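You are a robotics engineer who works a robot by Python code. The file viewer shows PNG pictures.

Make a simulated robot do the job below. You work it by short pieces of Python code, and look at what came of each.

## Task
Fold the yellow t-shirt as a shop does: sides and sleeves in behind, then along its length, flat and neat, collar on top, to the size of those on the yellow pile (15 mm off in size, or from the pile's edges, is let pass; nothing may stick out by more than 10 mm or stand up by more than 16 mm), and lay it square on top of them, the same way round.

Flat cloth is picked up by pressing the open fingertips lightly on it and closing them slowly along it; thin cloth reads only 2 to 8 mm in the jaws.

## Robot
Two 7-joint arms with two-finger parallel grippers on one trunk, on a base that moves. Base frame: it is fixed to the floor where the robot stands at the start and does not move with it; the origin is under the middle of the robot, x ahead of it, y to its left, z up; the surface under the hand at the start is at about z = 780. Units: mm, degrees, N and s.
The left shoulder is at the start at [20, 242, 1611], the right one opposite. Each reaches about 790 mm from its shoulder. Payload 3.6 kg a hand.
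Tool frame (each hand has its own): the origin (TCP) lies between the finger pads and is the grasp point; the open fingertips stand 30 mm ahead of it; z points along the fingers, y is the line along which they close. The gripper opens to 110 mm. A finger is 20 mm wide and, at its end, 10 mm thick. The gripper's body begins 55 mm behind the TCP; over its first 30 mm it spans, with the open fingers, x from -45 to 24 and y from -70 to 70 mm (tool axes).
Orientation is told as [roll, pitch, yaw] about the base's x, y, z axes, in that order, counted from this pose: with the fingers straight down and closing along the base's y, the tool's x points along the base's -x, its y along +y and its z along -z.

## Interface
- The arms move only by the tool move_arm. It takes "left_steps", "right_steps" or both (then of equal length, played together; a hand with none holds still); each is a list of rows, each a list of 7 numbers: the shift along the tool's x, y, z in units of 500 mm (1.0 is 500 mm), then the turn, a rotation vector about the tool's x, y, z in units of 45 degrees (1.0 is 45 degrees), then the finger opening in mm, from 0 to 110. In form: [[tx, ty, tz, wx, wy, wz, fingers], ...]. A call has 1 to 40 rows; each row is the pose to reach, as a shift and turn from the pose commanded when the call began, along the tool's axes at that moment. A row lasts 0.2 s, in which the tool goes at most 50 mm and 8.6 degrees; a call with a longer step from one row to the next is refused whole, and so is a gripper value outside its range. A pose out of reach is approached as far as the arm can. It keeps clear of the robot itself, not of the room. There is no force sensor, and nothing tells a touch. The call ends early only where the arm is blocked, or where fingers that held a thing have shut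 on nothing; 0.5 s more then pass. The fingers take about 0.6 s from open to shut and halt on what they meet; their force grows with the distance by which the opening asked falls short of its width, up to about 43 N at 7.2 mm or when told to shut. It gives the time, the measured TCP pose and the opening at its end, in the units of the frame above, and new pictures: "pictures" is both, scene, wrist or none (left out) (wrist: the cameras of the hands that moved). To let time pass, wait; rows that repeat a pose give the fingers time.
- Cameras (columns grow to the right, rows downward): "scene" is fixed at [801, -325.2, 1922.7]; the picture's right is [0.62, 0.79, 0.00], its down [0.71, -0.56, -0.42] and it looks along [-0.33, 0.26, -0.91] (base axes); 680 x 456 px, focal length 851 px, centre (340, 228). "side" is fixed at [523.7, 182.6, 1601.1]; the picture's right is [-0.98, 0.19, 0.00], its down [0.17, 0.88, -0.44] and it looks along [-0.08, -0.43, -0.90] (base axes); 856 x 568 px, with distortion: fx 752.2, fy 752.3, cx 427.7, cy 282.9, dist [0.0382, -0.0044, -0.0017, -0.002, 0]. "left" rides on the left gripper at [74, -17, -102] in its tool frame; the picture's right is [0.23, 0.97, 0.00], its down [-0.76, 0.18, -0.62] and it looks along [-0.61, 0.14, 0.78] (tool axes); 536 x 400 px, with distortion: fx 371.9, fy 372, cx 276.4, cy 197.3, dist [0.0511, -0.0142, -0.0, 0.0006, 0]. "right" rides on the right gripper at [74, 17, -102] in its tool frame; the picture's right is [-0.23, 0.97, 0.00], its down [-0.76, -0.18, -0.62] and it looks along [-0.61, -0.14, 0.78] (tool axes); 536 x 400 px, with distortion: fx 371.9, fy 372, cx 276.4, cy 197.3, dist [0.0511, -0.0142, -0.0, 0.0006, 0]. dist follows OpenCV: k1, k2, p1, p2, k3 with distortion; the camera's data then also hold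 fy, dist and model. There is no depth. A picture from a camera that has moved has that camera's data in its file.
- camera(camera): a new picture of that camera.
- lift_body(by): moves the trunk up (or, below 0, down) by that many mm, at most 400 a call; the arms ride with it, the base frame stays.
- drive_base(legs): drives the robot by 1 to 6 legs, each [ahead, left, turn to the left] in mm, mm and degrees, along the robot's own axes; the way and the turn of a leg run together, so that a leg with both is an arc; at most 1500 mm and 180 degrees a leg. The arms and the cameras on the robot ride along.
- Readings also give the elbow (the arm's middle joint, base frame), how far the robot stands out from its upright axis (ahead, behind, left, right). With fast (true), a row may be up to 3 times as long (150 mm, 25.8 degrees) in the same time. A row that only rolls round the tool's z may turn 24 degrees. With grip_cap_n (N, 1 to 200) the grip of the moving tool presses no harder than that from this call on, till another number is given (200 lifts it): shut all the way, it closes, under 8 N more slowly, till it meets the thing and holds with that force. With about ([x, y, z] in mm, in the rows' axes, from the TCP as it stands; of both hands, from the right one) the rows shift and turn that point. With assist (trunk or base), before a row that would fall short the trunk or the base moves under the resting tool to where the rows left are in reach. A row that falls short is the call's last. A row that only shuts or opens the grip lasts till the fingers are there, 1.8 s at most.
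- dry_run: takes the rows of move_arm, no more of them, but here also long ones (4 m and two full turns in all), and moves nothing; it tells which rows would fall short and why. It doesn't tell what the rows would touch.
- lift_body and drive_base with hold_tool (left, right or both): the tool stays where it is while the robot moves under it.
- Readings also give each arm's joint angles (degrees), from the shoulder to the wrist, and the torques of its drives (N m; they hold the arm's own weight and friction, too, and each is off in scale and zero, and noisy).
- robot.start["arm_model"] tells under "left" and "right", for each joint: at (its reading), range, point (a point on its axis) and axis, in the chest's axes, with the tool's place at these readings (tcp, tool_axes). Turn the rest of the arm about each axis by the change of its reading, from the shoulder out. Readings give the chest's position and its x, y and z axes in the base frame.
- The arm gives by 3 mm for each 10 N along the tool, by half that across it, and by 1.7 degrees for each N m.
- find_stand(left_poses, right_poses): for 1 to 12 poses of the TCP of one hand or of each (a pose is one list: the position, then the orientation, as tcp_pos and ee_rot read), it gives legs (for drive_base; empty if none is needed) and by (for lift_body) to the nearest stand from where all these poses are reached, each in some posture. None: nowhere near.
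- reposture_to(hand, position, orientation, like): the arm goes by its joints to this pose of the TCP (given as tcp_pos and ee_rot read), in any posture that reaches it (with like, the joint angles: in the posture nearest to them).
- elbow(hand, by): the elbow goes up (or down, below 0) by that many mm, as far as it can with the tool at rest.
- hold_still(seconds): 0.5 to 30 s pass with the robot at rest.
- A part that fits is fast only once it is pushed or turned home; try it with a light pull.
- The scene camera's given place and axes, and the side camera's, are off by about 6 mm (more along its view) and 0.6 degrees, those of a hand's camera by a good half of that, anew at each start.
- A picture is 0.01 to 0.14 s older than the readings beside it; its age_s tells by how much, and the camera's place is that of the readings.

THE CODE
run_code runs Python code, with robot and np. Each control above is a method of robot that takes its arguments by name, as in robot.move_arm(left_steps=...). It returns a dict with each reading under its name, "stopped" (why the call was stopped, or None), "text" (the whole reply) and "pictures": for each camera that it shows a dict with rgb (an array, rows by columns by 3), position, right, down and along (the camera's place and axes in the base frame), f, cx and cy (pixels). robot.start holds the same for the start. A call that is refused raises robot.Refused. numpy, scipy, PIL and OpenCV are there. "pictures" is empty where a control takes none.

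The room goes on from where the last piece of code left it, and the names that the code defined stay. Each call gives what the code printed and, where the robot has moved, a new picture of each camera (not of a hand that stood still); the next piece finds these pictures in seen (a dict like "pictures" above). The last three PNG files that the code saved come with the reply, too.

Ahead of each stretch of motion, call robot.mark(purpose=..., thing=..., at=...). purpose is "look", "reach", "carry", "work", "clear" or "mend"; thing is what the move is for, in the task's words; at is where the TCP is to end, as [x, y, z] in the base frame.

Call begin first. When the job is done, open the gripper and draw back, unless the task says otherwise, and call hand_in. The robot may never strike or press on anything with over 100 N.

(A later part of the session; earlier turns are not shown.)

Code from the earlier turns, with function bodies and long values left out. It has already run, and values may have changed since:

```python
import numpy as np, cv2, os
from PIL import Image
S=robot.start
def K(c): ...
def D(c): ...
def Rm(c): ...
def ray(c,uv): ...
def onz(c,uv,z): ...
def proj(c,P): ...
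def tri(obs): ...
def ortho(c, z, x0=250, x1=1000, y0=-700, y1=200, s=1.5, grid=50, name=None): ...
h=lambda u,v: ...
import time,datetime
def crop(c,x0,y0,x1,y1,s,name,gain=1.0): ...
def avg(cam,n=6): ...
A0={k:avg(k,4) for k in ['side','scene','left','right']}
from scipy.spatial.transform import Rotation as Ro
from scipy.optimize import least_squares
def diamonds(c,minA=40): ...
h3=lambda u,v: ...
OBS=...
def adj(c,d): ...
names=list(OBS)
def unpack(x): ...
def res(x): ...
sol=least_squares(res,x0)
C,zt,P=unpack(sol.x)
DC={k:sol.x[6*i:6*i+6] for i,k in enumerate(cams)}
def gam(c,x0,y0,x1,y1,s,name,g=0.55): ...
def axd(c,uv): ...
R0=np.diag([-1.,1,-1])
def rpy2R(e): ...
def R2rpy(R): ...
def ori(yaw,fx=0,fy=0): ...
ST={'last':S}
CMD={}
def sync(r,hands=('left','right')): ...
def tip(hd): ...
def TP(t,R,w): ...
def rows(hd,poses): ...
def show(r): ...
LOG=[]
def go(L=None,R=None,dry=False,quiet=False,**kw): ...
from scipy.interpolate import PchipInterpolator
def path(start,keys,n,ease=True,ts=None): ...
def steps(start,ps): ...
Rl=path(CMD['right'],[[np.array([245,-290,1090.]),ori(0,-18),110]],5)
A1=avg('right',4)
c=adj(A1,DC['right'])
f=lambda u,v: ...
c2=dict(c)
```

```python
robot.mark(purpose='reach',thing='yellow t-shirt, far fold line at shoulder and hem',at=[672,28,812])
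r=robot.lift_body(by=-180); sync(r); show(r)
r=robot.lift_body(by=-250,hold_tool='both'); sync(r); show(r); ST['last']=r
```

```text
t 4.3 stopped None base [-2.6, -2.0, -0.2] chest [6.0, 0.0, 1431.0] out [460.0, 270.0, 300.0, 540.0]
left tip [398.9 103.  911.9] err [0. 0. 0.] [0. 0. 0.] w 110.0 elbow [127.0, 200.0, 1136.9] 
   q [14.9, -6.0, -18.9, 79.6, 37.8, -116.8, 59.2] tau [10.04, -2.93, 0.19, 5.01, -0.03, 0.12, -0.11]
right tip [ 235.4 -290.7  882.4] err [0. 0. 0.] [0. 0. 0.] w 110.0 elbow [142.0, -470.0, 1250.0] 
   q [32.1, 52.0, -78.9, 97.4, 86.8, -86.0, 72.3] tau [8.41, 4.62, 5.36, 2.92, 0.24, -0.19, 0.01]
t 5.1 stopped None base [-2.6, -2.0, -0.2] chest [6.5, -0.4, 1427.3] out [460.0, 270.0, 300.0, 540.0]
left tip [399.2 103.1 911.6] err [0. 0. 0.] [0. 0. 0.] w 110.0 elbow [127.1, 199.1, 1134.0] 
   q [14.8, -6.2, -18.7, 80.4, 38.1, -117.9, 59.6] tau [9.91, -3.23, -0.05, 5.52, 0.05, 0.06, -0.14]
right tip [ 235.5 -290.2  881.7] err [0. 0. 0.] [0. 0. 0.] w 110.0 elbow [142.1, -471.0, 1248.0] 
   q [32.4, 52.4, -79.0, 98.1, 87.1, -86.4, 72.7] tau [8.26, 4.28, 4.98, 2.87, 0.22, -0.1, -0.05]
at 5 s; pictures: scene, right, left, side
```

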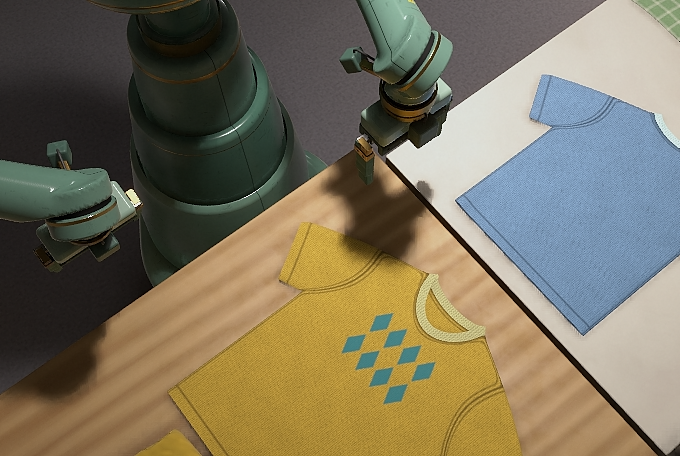

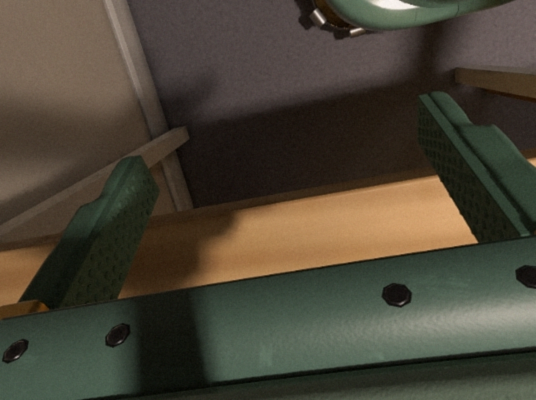

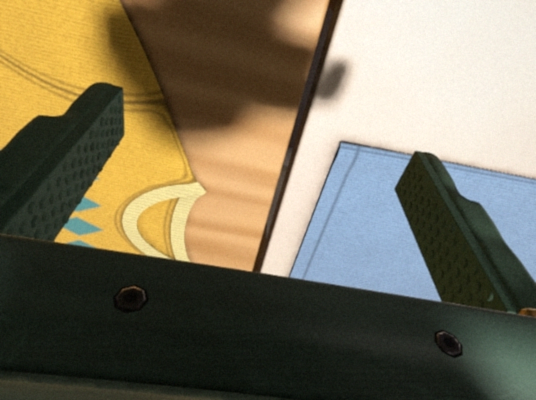

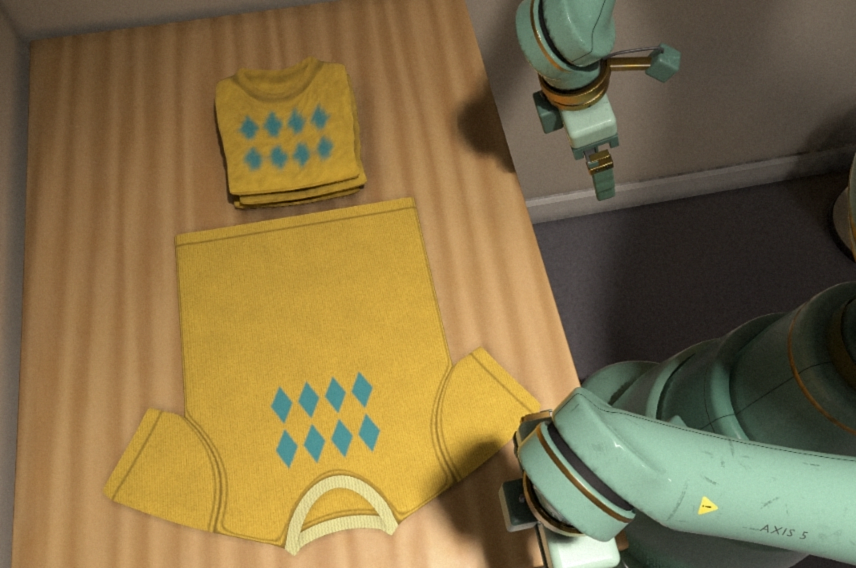

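```python
print(r['text'])
AM=S['arm_model']
def fk(hd,q):
    m=AM[hd]; R=np.eye(3); t=np.zeros(3); pts=[]
    for i in range(7):
        a=np.array(m['axis'][i]); a=a/np.linalg.norm(a); p=np.array(m['point'][i]); pts.append(R@p+t)
        Ri=Ro.from_rotvec(a*np.radians(q[i]-m['at'][i])).as_matrix()
        t=R@(p-Ri@p)+t; R=R@Ri
    return R@np.array(m['tcp'])+t,R@np.array(m['tool_axes']).T,np.array(pts)
for hd in ('left','right'):
    p,R,pts=fk(hd,r[hd+'_joint angles']); A=np.array(r['chest axes']).T
    print(A@p+r['chest position'],r[hd+'_tcp_pos'],(pts@A.T+r['chest position']).round(0)[[1,3,5]])
```

```text
clock: 5.1
left_tcp_pos: [399.3, 102.9, 941.6]
left_ee_rot: [0.4, 0.2, 0.4]
left_width: 110.0
left_joint angles: [14.8, -6.2, -18.7, 80.4, 38.1, -117.9, 59.6]
left_joint torques: [9.91, -3.23, -0.05, 5.52, 0.05, 0.06, -0.14]
left_elbow: [127.1, 199.1, 1134.0]
left hand out of reach, approached as far as the arm can: row 1
right_tcp_pos: [244.7, -290.0, 910.2]
right_ee_rot: [-0.3, 17.9, 0.2]
right_width: 110.0
right_joint angles: [32.4, 52.4, -79.0, 98.1, 87.1, -86.4, 72.7]
right_joint torques: [8.26, 4.28, 4.98, 2.87, 0.22, -0.1, -0.05]
right_elbow: [142.1, -471.0, 1248.0]
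trunk travel left (down, up): [-539.0, 224.0]
robot x, y, heading: [-2.6, -2.0, -0.2]
stands out: [460.0, 270.0, 300.0, 540.0]
chest position: [6.5, -0.4, 1427.3]
chest axes: [[0.9999, 0.0, -0.0171], [0.0, 1.0, 0.0002], [0.0171, -0.0002, 0.9999]]
[398.86381149 102.60086185 942.19549452] [399.3, 102.9, 941.6] [[  26.  241. 1427.]
 [ 127.  199. 1134.]
 [ 399.  101. 1132.]]
[ 244.07498741 -290.38167533  910.46525407] [244.7, -290.0, 910.2] [[  26. -242. 1427.]
 [ 142. -472. 1248.]
 [ 303. -289. 1091.]]
at 5 s; pictures: none, as the robot has not moved
```

```python
side=lambda c:adj(c,DC['side']); scene=lambda c:adj(c,DC['scene'])
pc,e=tri([(side(seen['side']),(663,63)),(scene(seen['scene']),(60,155))]); print('cam cube in tool',(CMD['right'][1].T@(pc-CMD['right'][0])).round(0),e)
r=robot.drive_base(legs=[[113,-121,0]]); sync(r); show(r); ST['last']=r
hovL=TP([600,28,880],ori(-90),36); hovR=TP([590,-315,885],ori(90),36)
L=path(CMD['left'],[hovL],13); Rr=path(CMD['right'],[TP([480,-345,895],ori(45,-6),70),hovR],13)
print(steps(CMD['left'],L),steps(CMD['right'],Rr)); go(L,Rr,dry=True)
```

```text
cam cube in tool [  81.   20. -110.] [0.3, 0.3]
t 7.9 stopped None base [119.5, -119.9, 0.1] chest [120.2, -122.8, 1425.1] out [460.0, 320.0, 300.0, 540.0]
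left tip [512.9 -21.1 910.7] err [0. 0. 0.] [0. 0. 0.] w 110.0 elbow [247.9, 94.2, 1131.8] 
   q [16.2, -2.5, -23.6, 80.7, 43.4, -118.2, 64.1] tau [9.95, -3.14, 0.85, 5.92, 0.05, -0.05, -0.08]
right tip [ 347.9 -413.6  881.1] err [0. 0. 0.] [0. 0. 0.] w 110.0 elbow [253.0, -595.0, 1247.1] 
   q [32.5, 52.6, -78.9, 98.5, 87.2, -86.6, 73.0] tau [9.08, 4.98, 5.03, 3.12, 0.37, -0.25, 0.03]
(np.float64(10.3), np.float64(8.9)) (np.float64(25.6), np.float64(8.9))
DRY every row is in reach
at 8 s; pictures: scene, right, left, side
```

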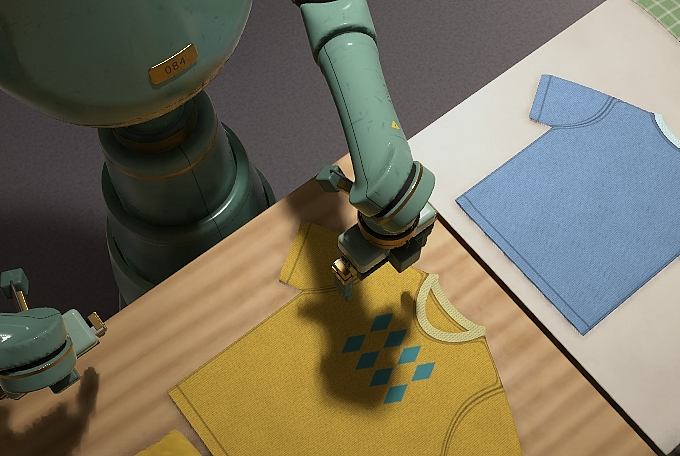

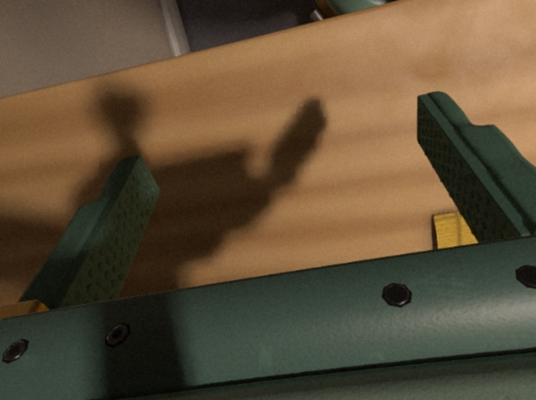

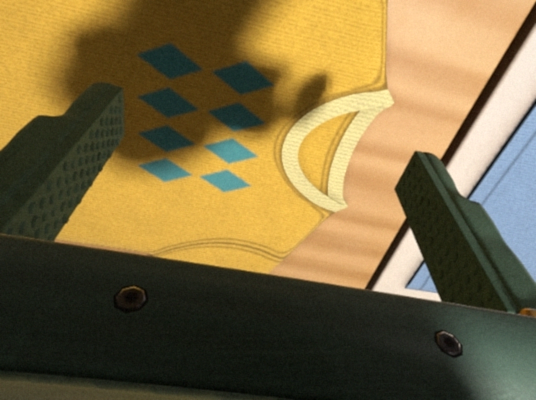

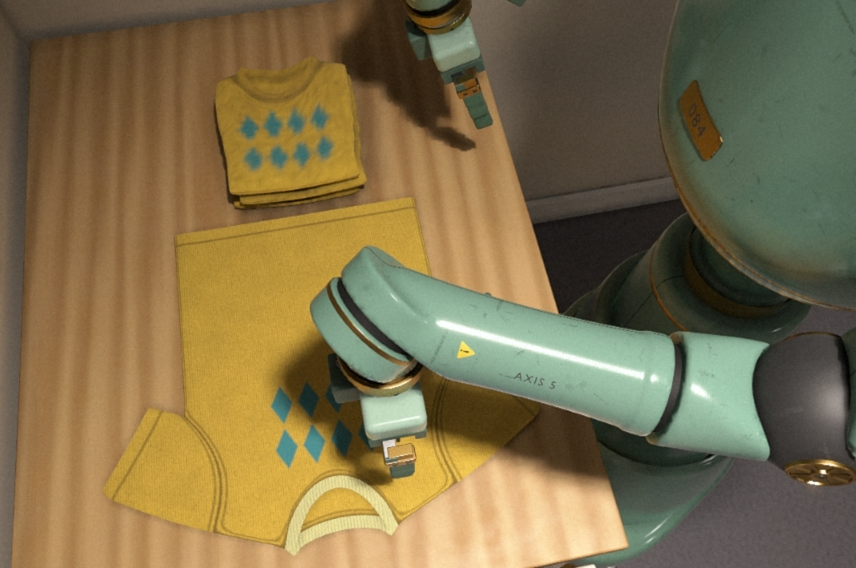

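```python
VIEWS=[]  # (hand, picture) for calibration
VIEWS+= [('left',seen['left']),('right',seen['right'])]
L=path(CMD['left'],[hovL],14); Rr=path(CMD['right'],[TP([480,-345,895],ori(45,-6),70),hovR],14)
r=go(L,Rr)
r=robot.lift_body(by=-240,hold_tool='both'); show(r); sync(r); ST['last']=r
if 'reach' in r['text']: print(r['text'])
```

```text
t 11.3 stopped None base [119.5, -119.9, 0.1] chest [119.7, -122.2, 1425.0] out [540.0, 320.0, 340.0, 400.0]
left tip [599.5  28.1 880.4] err [-0.4  0.1  0.4] [-0.   0.2  0.3] w 36.0 elbow [346.1, 135.9, 1189.0] 
   q [38.2, 6.8, -41.8, 49.3, 56.7, -92.3, -36.2] tau [13.3, 0.12, 2.77, 5.29, -0.07, 0.0, -0.05]
right tip [ 590.2 -314.8  885.3] err [0.2 0.2 0.3] [ 0.   0.  -0.3] w 36.0 elbow [367.0, -451.9, 1230.1] 
   q [49.2, 21.4, -75.9, 57.2, 80.5, -79.9, -29.8] tau [15.18, 0.82, 5.34, 2.87, -0.02, -0.03, 0.09]
t 15.2 stopped None base [119.5, -119.9, 0.1] chest [166.5, -122.4, 1187.4] out [540.0, 320.0, 420.0, 500.0]
left tip [600.3  28.5 881.1] err [0.1 0.6 1.1] [-0.1 -0.3  0. ] w 36.0 elbow [413.0, 224.0, 995.9] 
   q [54.5, 23.5, -44.6, 100.2, 115.6, -153.6, 26.1] tau [12.74, 0.56, 5.1, 3.05, 0.01, 0.05, -0.14]
right tip [ 589.9 -314.9  886.5] err [-0.2  0.2  1.5] [-0.1 -0.2 -0.2] w 36.0 elbow [420.8, -549.9, 1096.0] 
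   q [76.1, 41.4, -75.0, 104.4, 111.8, -115.0, 8.4] tau [14.14, 0.6, 7.71, 1.61, 0.0, -0.08, 0.06]
at 15 s; pictures: scene, right, left, side
```

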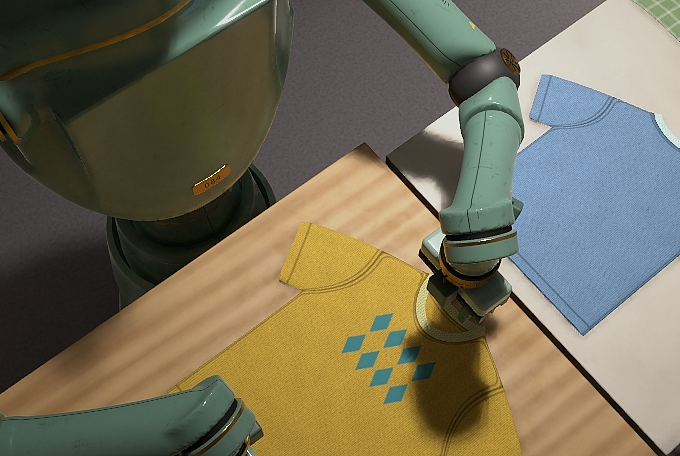

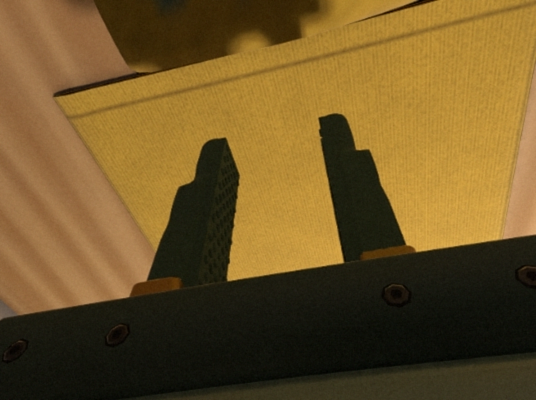

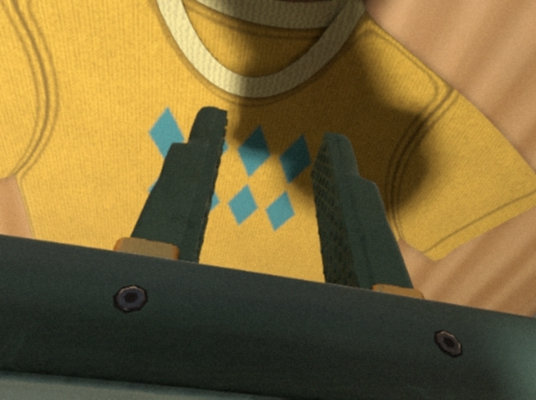

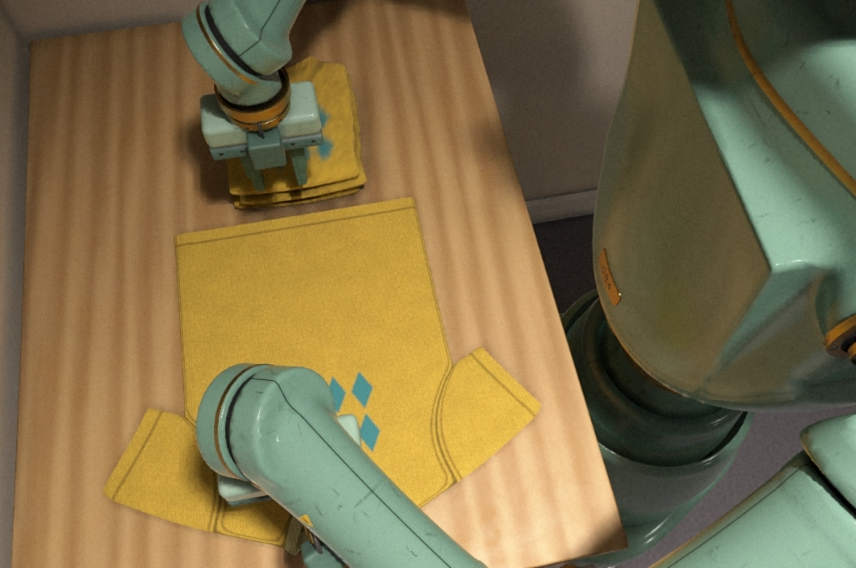

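```python
A2={k:avg(k,4) for k in ['left','right','side','scene']}
for k in ['left','right']: gam(A2[k],0,0,536,300,3,k+'3.png',0.7)
gam(VIEWS[0][1],0,0,536,300,3,'g1.png',0.7)
print(ST['last']['chest axes'])
```

```text
[[0.9891, -0.0034, -0.1474], [0.0034, 1.0, 0.0001], [0.1474, -0.0006, 0.9891]]
at 15 s; pictures: left3.png, right3.png, g1.png
```

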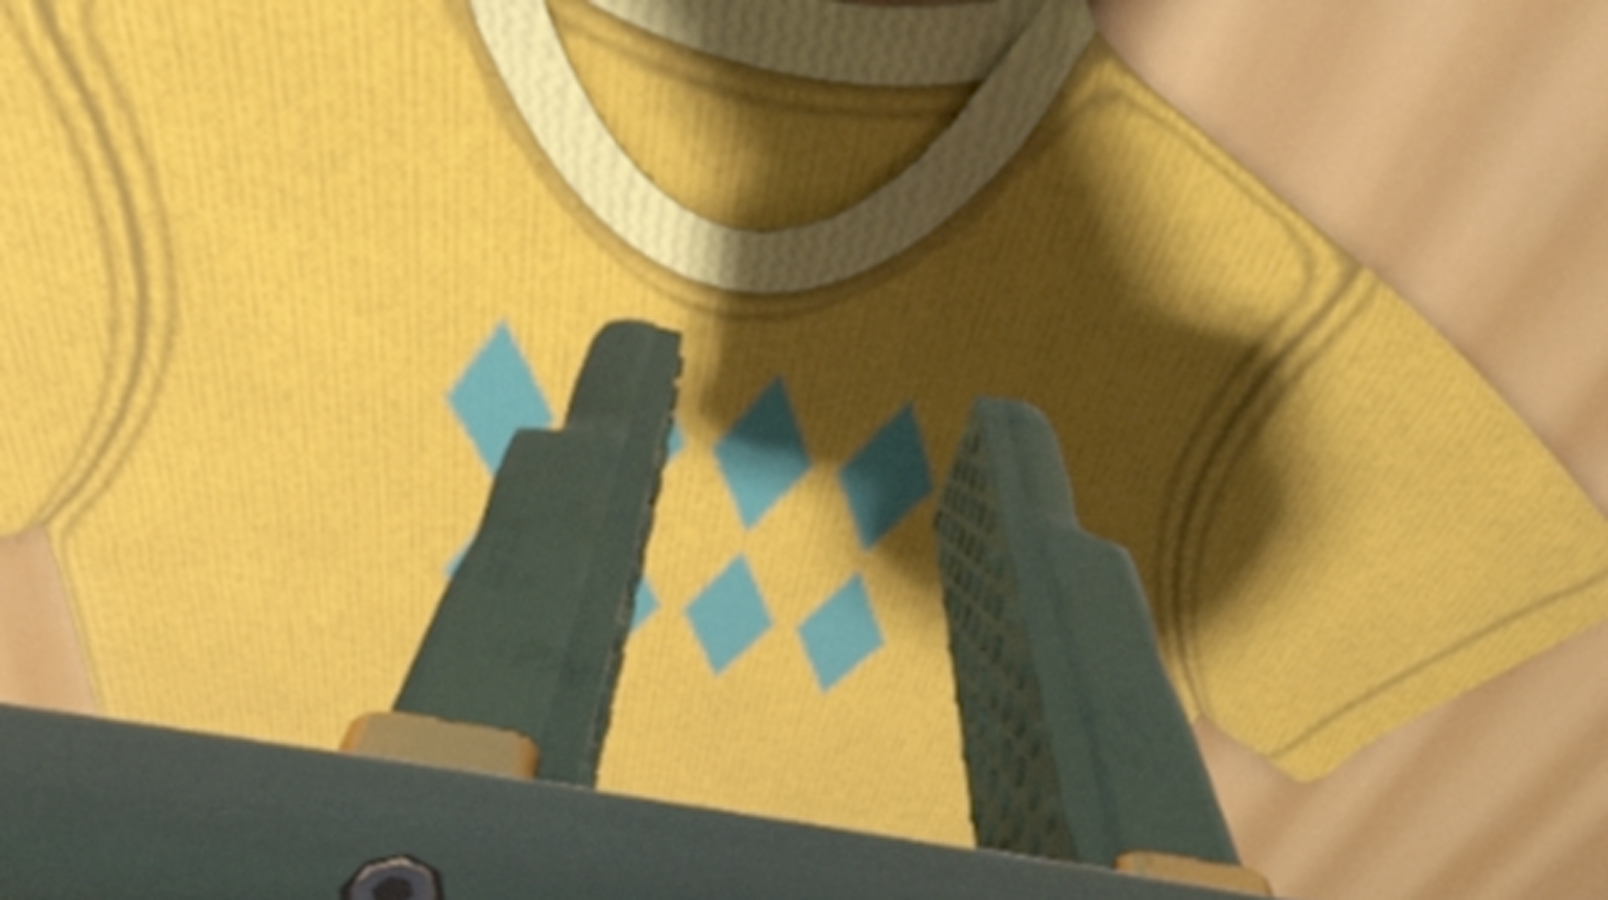

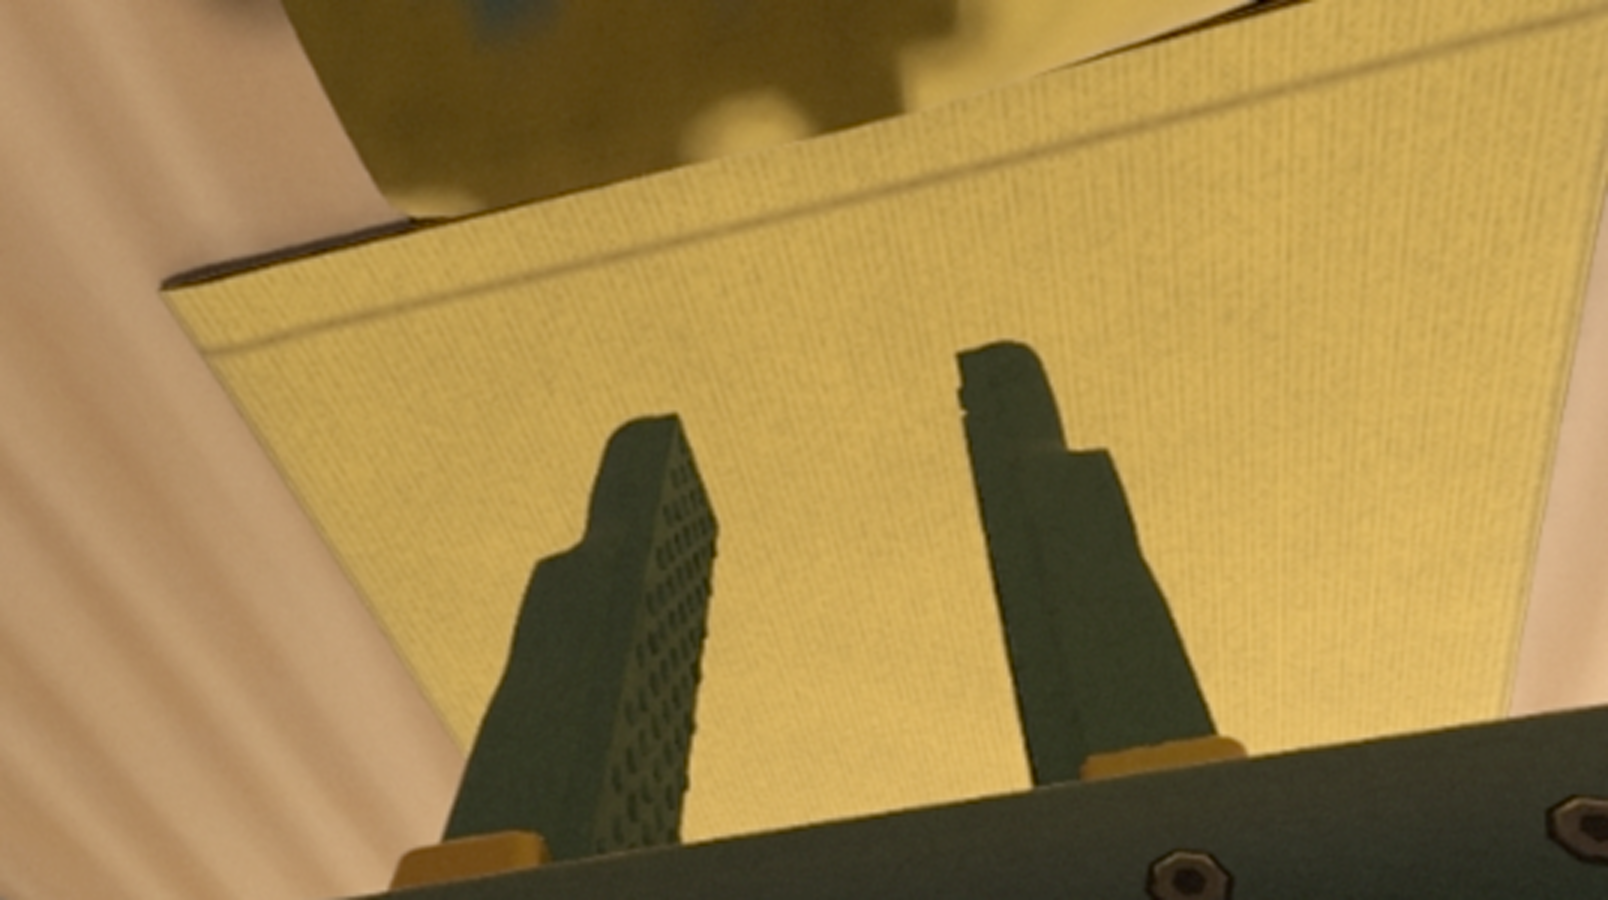

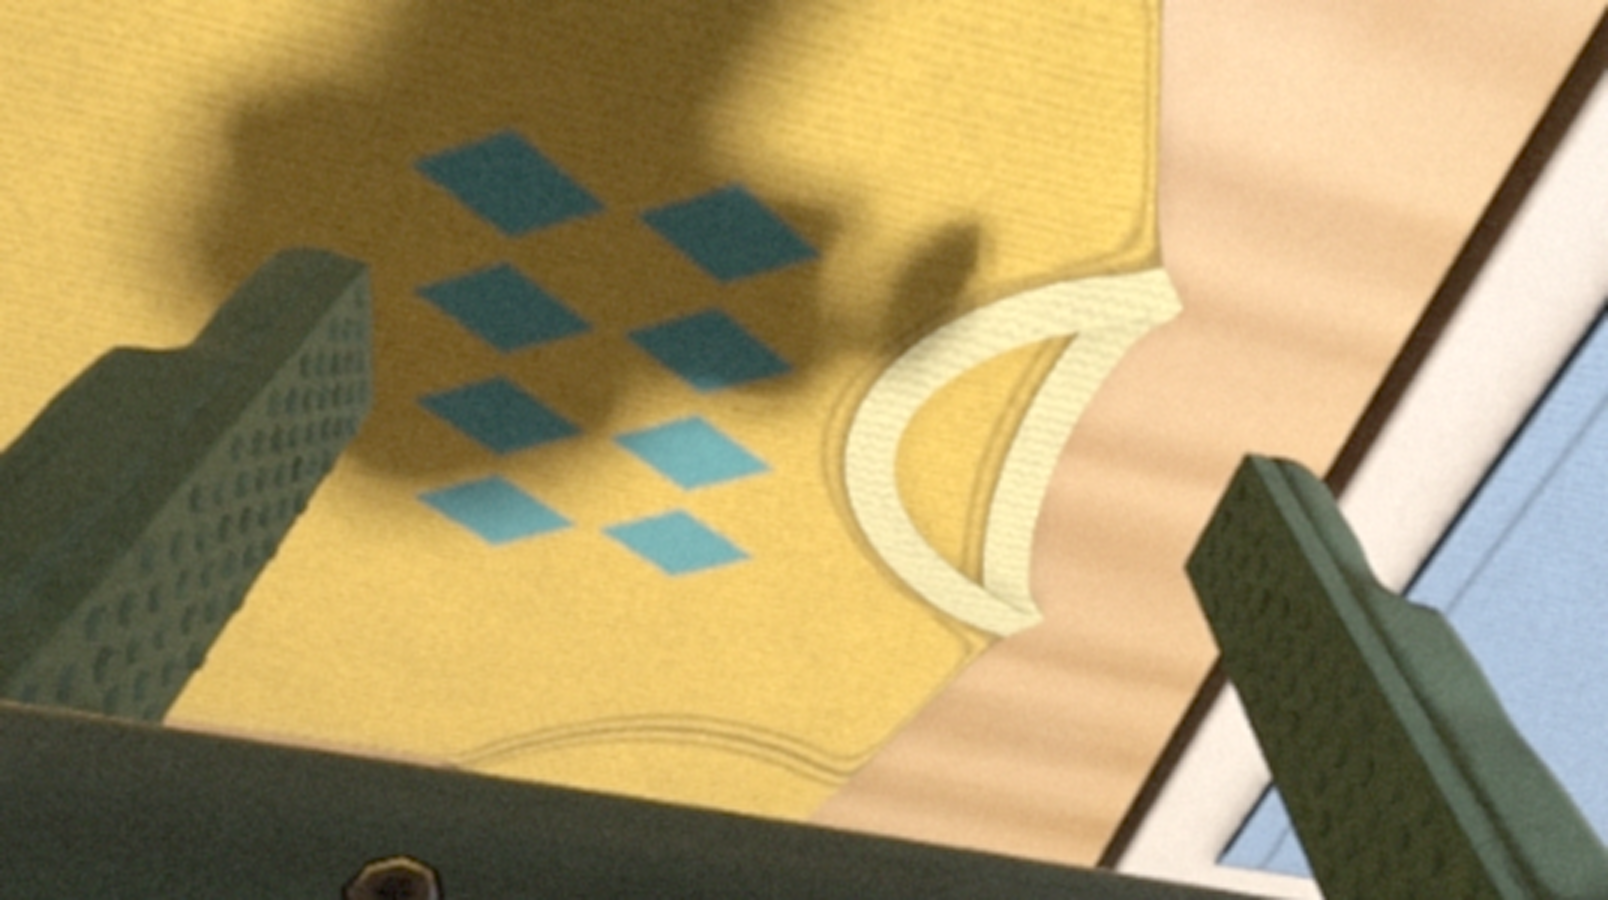

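```python
CT={'left':np.array([74,-17,-102.]),'right':np.array([74,17,-102.])}
def toolR(hd,c):
    Rc=Rm(c).T; return Rc@RCT[hd].T
RCT={hd:rpy2R(S[hd+'_ee_rot']).T@Rm(S['pictures'][hd]).T for hd in ('left','right')}
CT={hd:rpy2R(S[hd+'_ee_rot']).T@(np.array(S['pictures'][hd]['position'])-S[hd+'_tcp_pos']) for hd in ('left','right')}
def hcam(hd,c,d,off=np.zeros(6)):
    Rt=toolR(hd,c); pt=np.array(c['position'])-Rt@CT[hd]+off[:3]; Rt=Ro.from_rotvec(np.radians(off[3:])).as_matrix()@Rt
    Rc=Rt@Ro.from_rotvec(np.radians(d[3:])).as_matrix()@RCT[hd]
    c2=dict(c); c2['position']=pt+Rt@(CT[hd]+d[:3]); c2['right'],c2['down'],c2['along']=Rc.T; return c2
def tcam(hd,d):
    c=dict(S['pictures'][hd]); Rc=Ro.from_rotvec(np.radians(d[3:])).as_matrix()@RCT[hd]
    c['position']=CT[hd]+d[:3]; c['right'],c['down'],c['along']=Rc.T; return c
FT={'left':[((10,18,30),(977,398)),((-10,18,30),(935,520)),((10,-18,30),(683,333)),((10,-55,30),(367,263)),((-10,-55,30),(371,405)),((10,55,30),(1249,453)),((-10,55,30),(1184,567))],
'right':[((10,-18,30),(678,414)),((-10,-18,30),(718,525)),((10,18,30),(957,353)),((10,-55,30),(422,467)),((-10,-55,30),(479,573)),((10,55,30),(1254,290)),((-10,55,30),(1253,423))]}
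for hd in FT: print(hd,[(proj(tcam(hd,np.zeros(6)),p)[0]-h3(*uv)).round(1).tolist() for p,uv in FT[hd]])
V={'left':('left',A0['left']),'right':('right',A0['right']),'l1':('left',VIEWS[0][1]),'l2':('left',A2['left']),'r1':('right',A1),'r2':('right',A2['right'])}
def ctr(a,b,c,d):
    l1=np.cross([*a,1],[*b,1]);l2=np.cross([*c,1],[*d,1]);p=np.cross(l1,l2);return h3(*(p[:2]/p[2]))
OB={k:(t,dict(o)) for k,(t,o) in OBS.items()}
OB['d00'][1]['l1']=ctr((411,164),(608,207),(511,128),(514,238)); OB['d10'][1]['l1']=ctr((637,216),(823,256),(736,183),(724,285))
OB['d03'][1]['l1']=ctr((415,496),(576,523),(494,474),(495,547)); OB['d13'][1]['l1']=ctr((600,529),(752,555),(681,508),(671,577))
OB['d12'][1]['l1']=ctr((611,438),(773,468),(696,414),(686,492))
OB['col_near'][1]['l1']=h3(1184,307); OB['col_far'][1]['l1']=h3(1043,619)
OB['d12'][1]['l2']=ctr((779,375),(748,531),(713,448),(812,467)); OB['d13'][1]['l2']=ctr((912,401),(866,552),(838,472),(934,490))
OB['d02'][1]['l2']=ctr((741,552),(716,677),(683,610),(773,623)); OB['d03'][1]['l2']=ctr((859,572),(824,693),(796,628),(885,642))
OB['arm_near'][1]['l2']=h3(43,527); OB['arm_far'][1]['l2']=h3(1200,716); OB['slv_far_low'][1]['l2']=h3(1306,784)
OB['hem_near'][1]['r1']=(743/2.5-.3,630/2.5-.3); OB['hem_far'][1]['r2']=h3(162,290)
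vn=list(V)
def unpack2(x):
    C={'side':adj(A0['side'],x[0:6]),'scene':adj(A0['scene'],x[6:12])}; dh={'left':x[12:18],'right':x[18:24]}
    for i,k in enumerate(vn): C[k]=hcam(V[k][0],V[k][1],dh[V[k][0]],x[25+6*i:31+6*i])
    return C,dh,x[24],x[25+6*len(vn):].reshape(-1,3)
def res2(x):
    C,dh,zt,P=unpack2(x); r=[]
    for i in range(4):
        sp,sr=(4,.4) if i<2 else (2.5,.3)
        r+=list(x[6*i:6*i+3]/sp)+list(x[6*i+3:6*i+6]/sr)
    for i in range(len(vn)): r+=list(x[25+6*i:28+6*i]/2.)+list(x[28+6*i:31+6*i]/.25)
    r.append((zt-783)/4)
    for hd in FT:
        for p,uv in FT[hd]: r+=list((proj(tcam(hd,dh[hd]),p)[0]-h3(*uv))/1.5)
    for n,p in zip(names,P):
        t,o=OB[n]
        if t: r.append((p[2]-zt)/.5)
        for k,uv in o.items(): r+=list((proj(C[k],p)[0]-uv)/(.4 if n[0]=='d' else .9))
    for yy in [(1509,700),(1603,170)]:
        r.append((onz(C['r2'],h3(*yy),zt)[0]-P[0][0]+(0.8 if yy[1]>500 else 0.3))/1.)
    r.append((onz(C['r2'],h3(1300,0),zt)[1]-P[0][1])/1.); r.append((onz(C['r2'],h3(462,750),zt)[0]-P[1][0])/1.)
    return np.array(r)
x0=np.r_[sol.x[:12],np.zeros(12),783,np.zeros(6*len(vn)),P.ravel()]
sol2=least_squares(res2,x0); C,DH,zt,P=unpack2(sol2.x)
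print(sol2.cost,zt); print(sol2.x[:24].reshape(4,6).round(2)); print(vn); print(sol2.x[25:25+6*len(vn)].reshape(-1,6).round(2))
for n,p in zip(names,P): print(n,p.round(1))
DC['side']=sol2.x[:6];DC['scene']=sol2.x[6:12]
```

```text
left [[2.9, -4.0], [2.3, -3.6], [10.6, -1.6], [15.2, -0.4], [14.2, -0.1], [-0.4, -4.1], [0.3, -3.6]]
right [[0.7, -8.4], [1.8, -4.6], [-2.2, -7.3], [-0.9, -8.0], [0.8, -5.0], [-0.3, -8.4], [-0.4, -5.2]]
36.522220341587406 782.3918877900373
[[-2.29  0.49 -1.86  0.3   0.16  0.05]
 [ 1.91  0.39  1.31  0.15 -0.3  -0.18]
 [-1.57  3.64  6.67  0.24 -0.16  0.1 ]
 [ 1.99  0.24  1.87 -0.    0.   -0.13]]
['left', 'right', 'l1', 'l2', 'r1', 'r2']
[[ 0.03 -1.15  0.15 -0.1  -0.05 -0.07]
 [-0.59  0.89 -1.09 -0.13 -0.01  0.33]
 [ 0.23 -1.05  1.99  0.03 -0.07 -0.08]
 [ 0.15  1.12 -0.48 -0.    0.14 -0.06]
 [ 0.55  0.75  0.21  0.06 -0.06  0.05]
 [-0.28 -0.8  -0.48 -0.05  0.05 -0.23]]
hem_near [ 438.3 -326.6  782.3]
hem_far [ 736.3 -326.1  782.5]
arm_near [436.3 -96.7 782.3]
arm_far [738.1 -94.9 782. ]
col_near [534.8  73.2 782.3]
col_far [635.6  74.1 782.3]
slv_far_top [824.1 -26.8 782.4]
slv_far_low [ 777.1 -111.   782.6]
d00 [541.7 -86.6 782.4]
d01 [571.7 -86.7 782.4]
d02 [601.9 -86.8 782.4]
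d03 [632.  -86.7 782.3]
d10 [541.5 -36.9 782.5]
d11 [571.5 -36.6 782.6]
d12 [601.6 -37.  782.5]
d13 [631.7 -36.8 782.5]
p00 [ 537.8 -381.4  838.8]
p01 [ 566.5 -381.5  833.7]
p02 [ 594.7 -381.3  834.6]
p03 [ 624.1 -381.3  838.6]
p11 [ 567.5 -429.6  834.3]
p12 [ 596.  -429.9  835.2]
p13 [ 625.5 -428.7  837. ]
at 15 s; pictures: none, as the robot has not moved
```

```python
hc=lambda hd,c:hcam(hd,c,DH[hd])
CMD['left'][2]=36;CMD['right'][2]=36
L=path(CMD['left'],[TP([664,30,825],ori(-90),36),TP([672,30,795],ori(-90),36),TP([672,30,783],ori(-90),36)],8,ts=[0,4,6,8])
Rr=path(CMD['right'],[TP([664,-313,830],ori(90),36),TP([672,-313,795],ori(90),36),TP([672,-313,783],ori(90),36)],8,ts=[0,4,6,8])
print(steps(CMD['left'],L),steps(CMD['right'],Rr)); d=go(L,Rr,dry=True)
if 'every row' in d['text']: r=go(L,Rr)
```

```text
(np.float64(24.2), np.float64(0.1)) (np.float64(26.7), np.float64(0.1))
DRY every row is in reach
t 17.2 stopped None base [119.5, -119.9, 0.1] chest [165.7, -122.1, 1185.9] out [620.0, 320.0, 370.0, 430.0]
left tip [670.5  29.9 782.9] err [-1.4  0.  -0.1] [-0.1  0.2 -0.1] w 36.0 elbow [421.0, 172.9, 982.0] 
   q [53.7, 13.7, -42.6, 70.1, 80.3, -122.7, -14.4] tau [14.56, 0.41, 3.82, 4.15, 0.06, 0.13, -0.04]
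right tip [ 671.7 -312.   785.2] err [-0.3  0.9  2.2] [0.1 0.  0.2] w 36.0 elbow [439.9, -480.9, 1043.0] 
   q [68.0, 26.9, -71.3, 71.6, 95.2, -102.6, -17.0] tau [12.49, 0.34, 4.35, 1.13, -0.03, 0.22, 0.08]
at 17 s; pictures: scene, right, left, side
```

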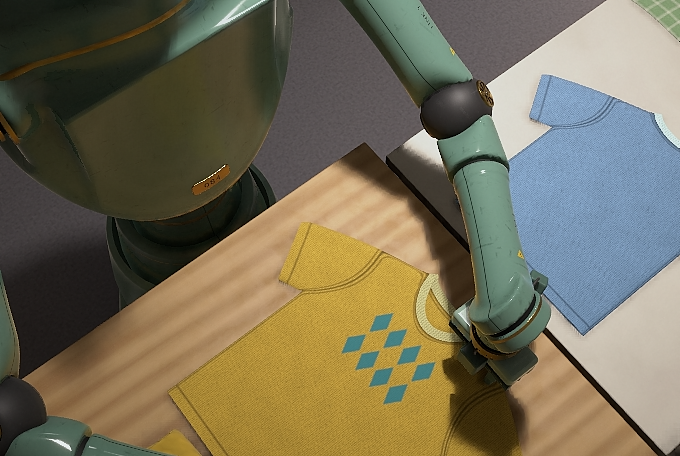

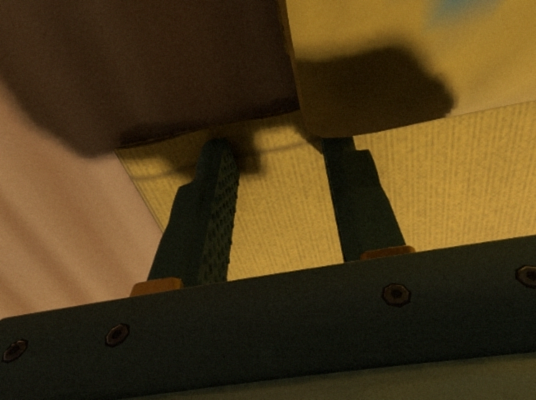

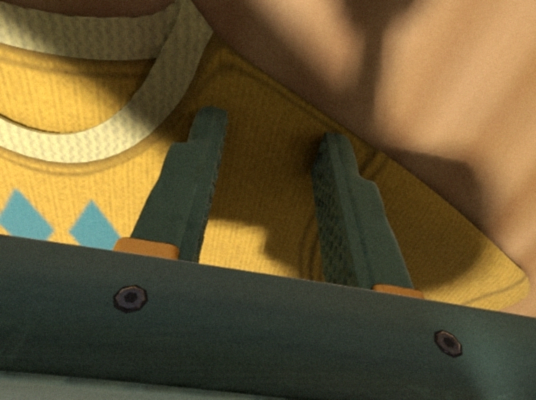

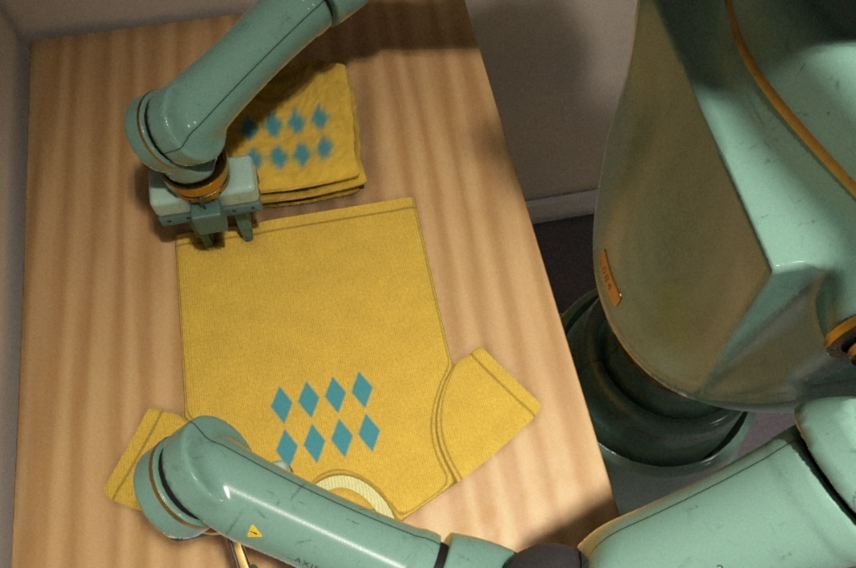

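```python
r=go(L=[TP([673,30,781.5],ori(-90),36),TP([673,30,780],ori(-90),36)])
```

```text
t 21.2 stopped None base [119.5, -119.9, 0.1] chest [165.4, -122.1, 1185.8] out [610.0, 320.0, 370.0, 430.0]
left tip [671.5  29.8 781.9] err [-1.4 -0.1  1.9] [-0.2  0.2 -0.1] w 36.0 elbow [421.2, 171.9, 982.0] 
   q [53.9, 13.5, -42.6, 69.5, 79.9, -122.2, -15.0] tau [12.1, 0.39, 3.21, 3.4, -0.15, 0.09, -0.01]
right tip [ 671.6 -312.   785.2] err [-0.4  1.   2.2] [-0.  -0.   0.2] w 36.0 elbow [439.9, -480.9, 1043.0] 
   q [68.0, 26.8, -71.3, 71.6, 95.2, -102.6, -17.0] tau [13.21, 0.89, 4.54, 1.86, 0.06, 0.03, 0.1]
at 21 s; pictures: scene, side
```

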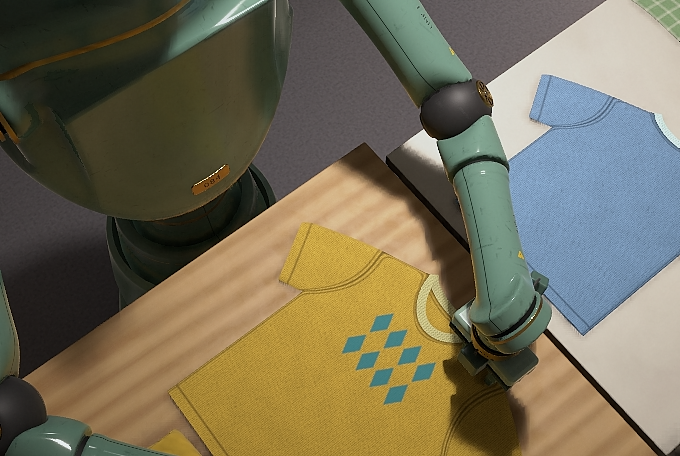

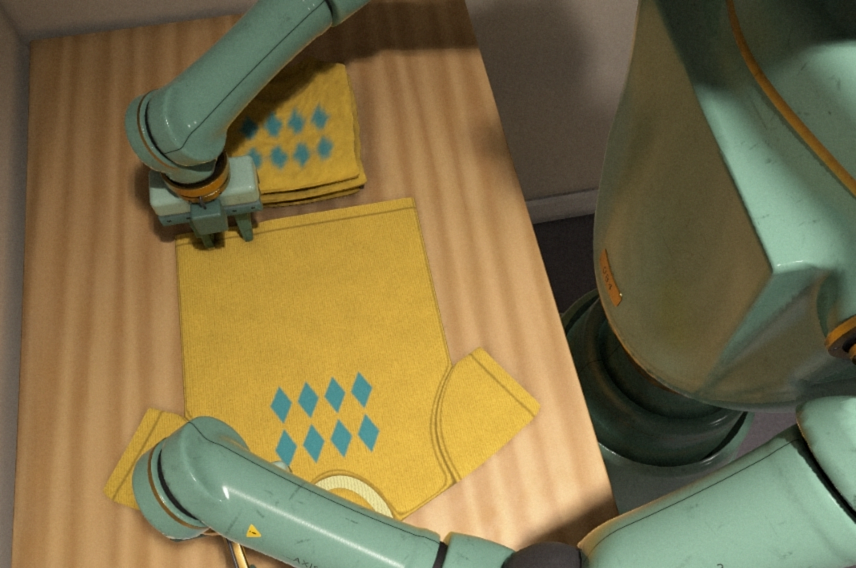

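```python
def wrows(hd,ws): return [[CMD[hd][0],CMD[hd][1],w] for w in ws]
ws=[31,26,21,16,11,6,0]
t0=time.time(); r=go(wrows('left',ws),wrows('right',ws)); print(time.time()-t0)
def wr(name='w.png',g=0.6,box=(100,0,436,300),s=2.4,hands=('left','right')):
    ims=[]
    for k in hands:
        c=avg(k,3); im=(c['rgb'][box[1]:box[3],box[0]:box[2]]/255.)**g*255
        ims.append(cv2.resize(im.astype(np.uint8),None,fx=s,fy=s,interpolation=cv2.INTER_CUBIC))
    Image.fromarray(np.hstack(ims)).save(name)
wr()
```

```text
t 28.8 stopped None base [119.5, -119.9, 0.1] chest [165.6, -122.2, 1185.7] out [620.0, 320.0, 370.0, 430.0]
left tip [671.8  29.7 782. ] err [-1.1 -0.2  2. ] [-0.1  0.2 -0. ] w 5.5 elbow [422.0, 172.0, 982.0] 
   q [54.0, 13.4, -42.6, 69.4, 80.0, -122.3, -14.8] tau [12.26, 0.72, 3.04, 2.98, -0.02, -0.12, -0.03]
right tip [ 671.5 -311.6  785.2] err [-0.4  1.4  2.2] [-0.   0.1  0.3] w 3.5 elbow [439.9, -480.9, 1043.0] 
   q [68.0, 26.7, -71.3, 71.5, 95.3, -102.8, -17.0] tau [13.04, 0.87, 4.2, 1.5, -0.04, 0.13, 0.04]
128.08855533599854
at 29 s; pictures: scene, right, left, side, w.png
```

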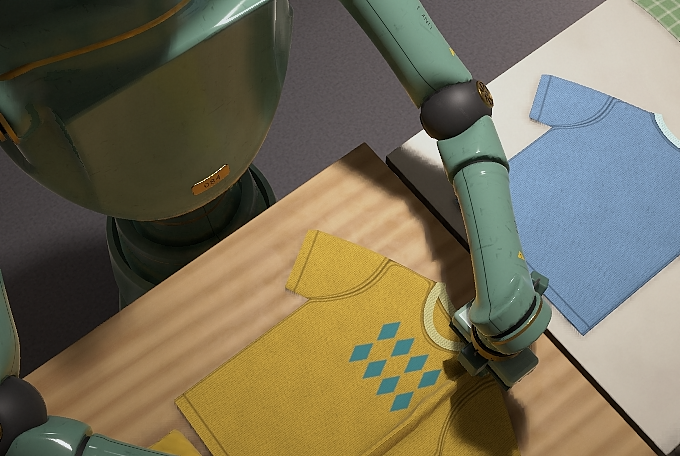

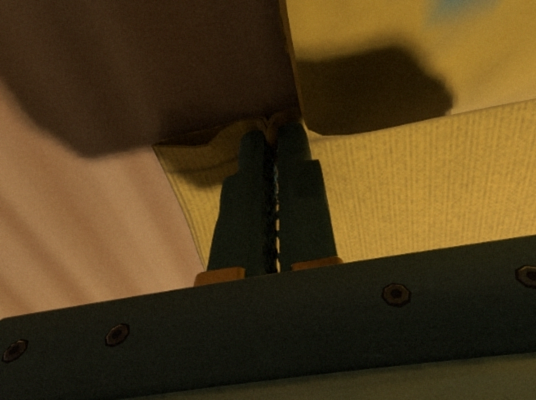

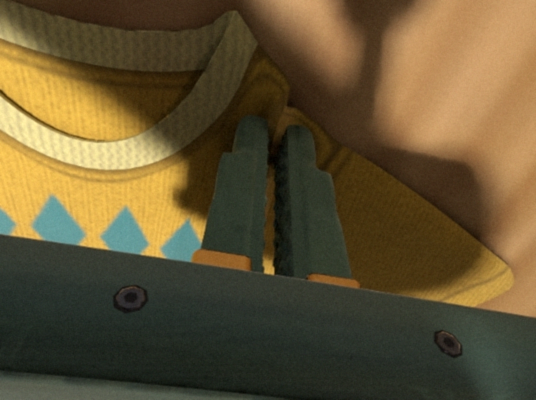

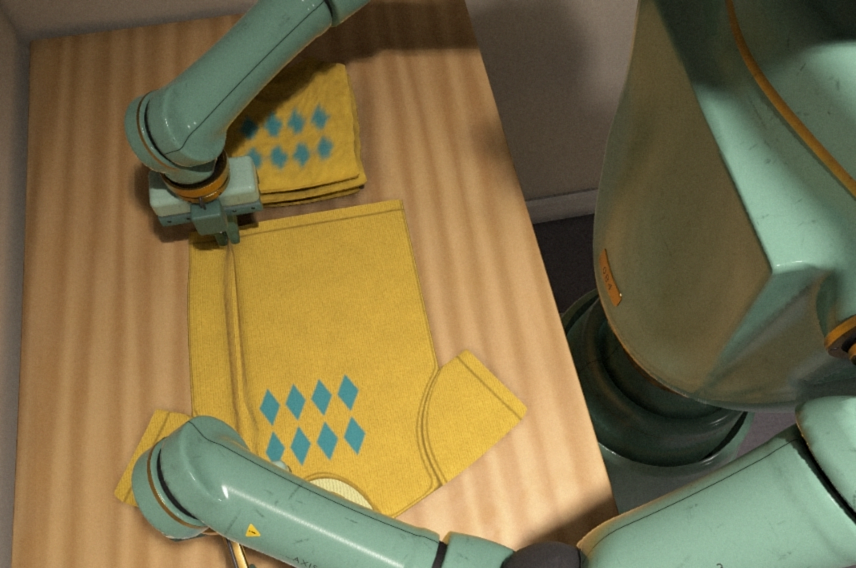

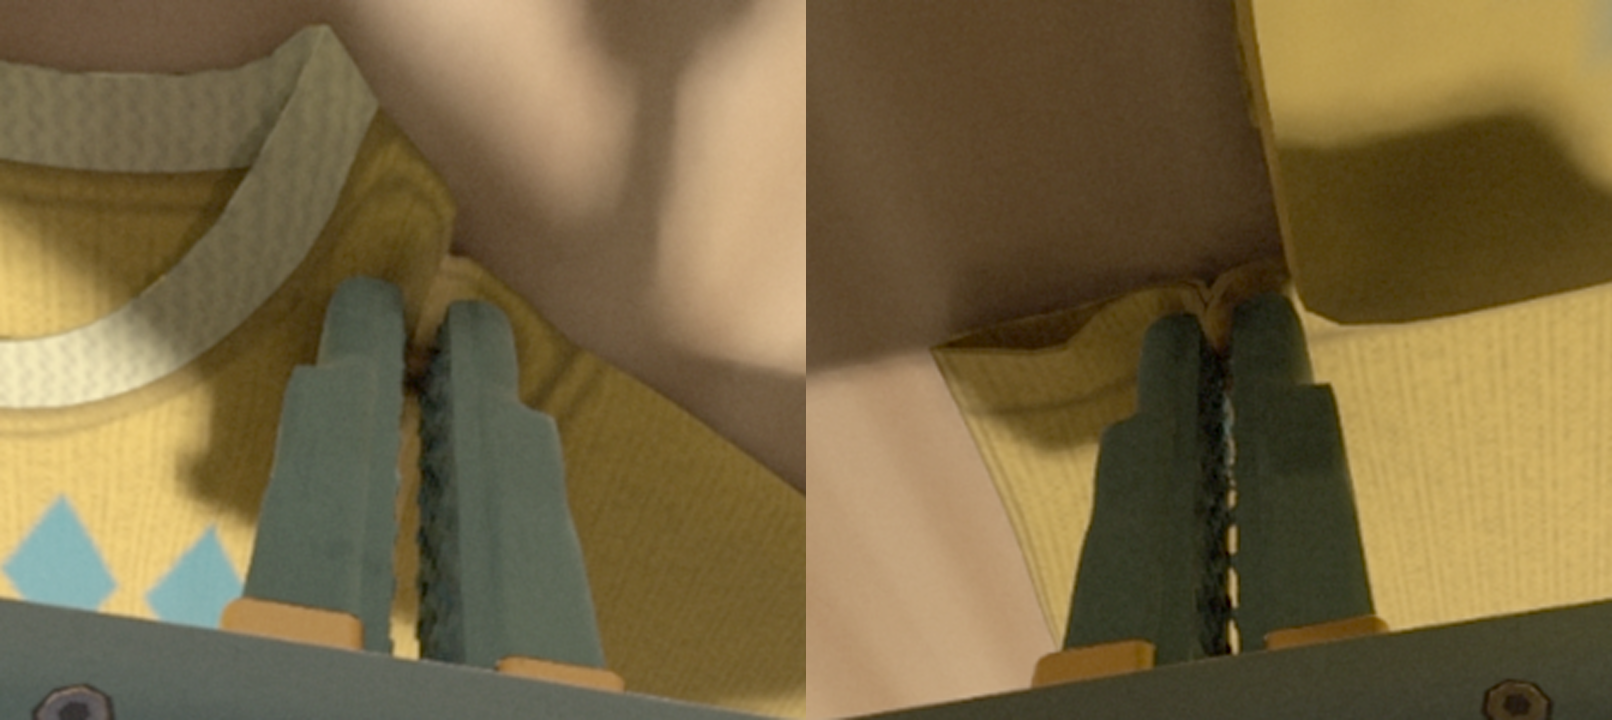

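```python
robot.mark(purpose='work',thing='yellow t-shirt: lift by the far fold line and lay it face down with that side folded in',at=[480,30,815])
L=path(CMD['left'],[TP([668,31,850],ori(-90,5),0)],4); Rr=path(CMD['right'],[TP([668,-313,853],ori(90,5),0)],4)
t0=time.time(); r=go(L,Rr); print(time.time()-t0)
wr(box=(60,0,476,300),s=2,g=0.5)
```

```text
t 30.1 stopped None base [119.5, -119.9, 0.1] chest [167.1, -122.2, 1185.7] out [600.0, 320.0, 400.0, 460.0]
left tip [667.3  31.5 848.4] err [-0.7  0.4 -1.6] [0.1 0.1 0.2] w 3.5 elbow [422.9, 197.1, 992.1] 
   q [55.6, 18.2, -42.7, 84.7, 90.0, -134.0, -0.5] tau [14.94, 0.19, 5.18, 4.04, -0.18, -0.02, -0.16]
right tip [ 668.  -312.2  852.1] err [ 0.1  0.8 -0.9] [-0.1  0.3  0.2] w 3.5 elbow [439.2, -511.0, 1070.9] 
   q [72.7, 32.7, -71.0, 85.7, 99.5, -108.5, -6.8] tau [17.17, 0.97, 6.96, 2.18, 0.01, -0.33, 0.09]
26.354812622070312
at 30 s; pictures: scene, right, left, side, w.png
```

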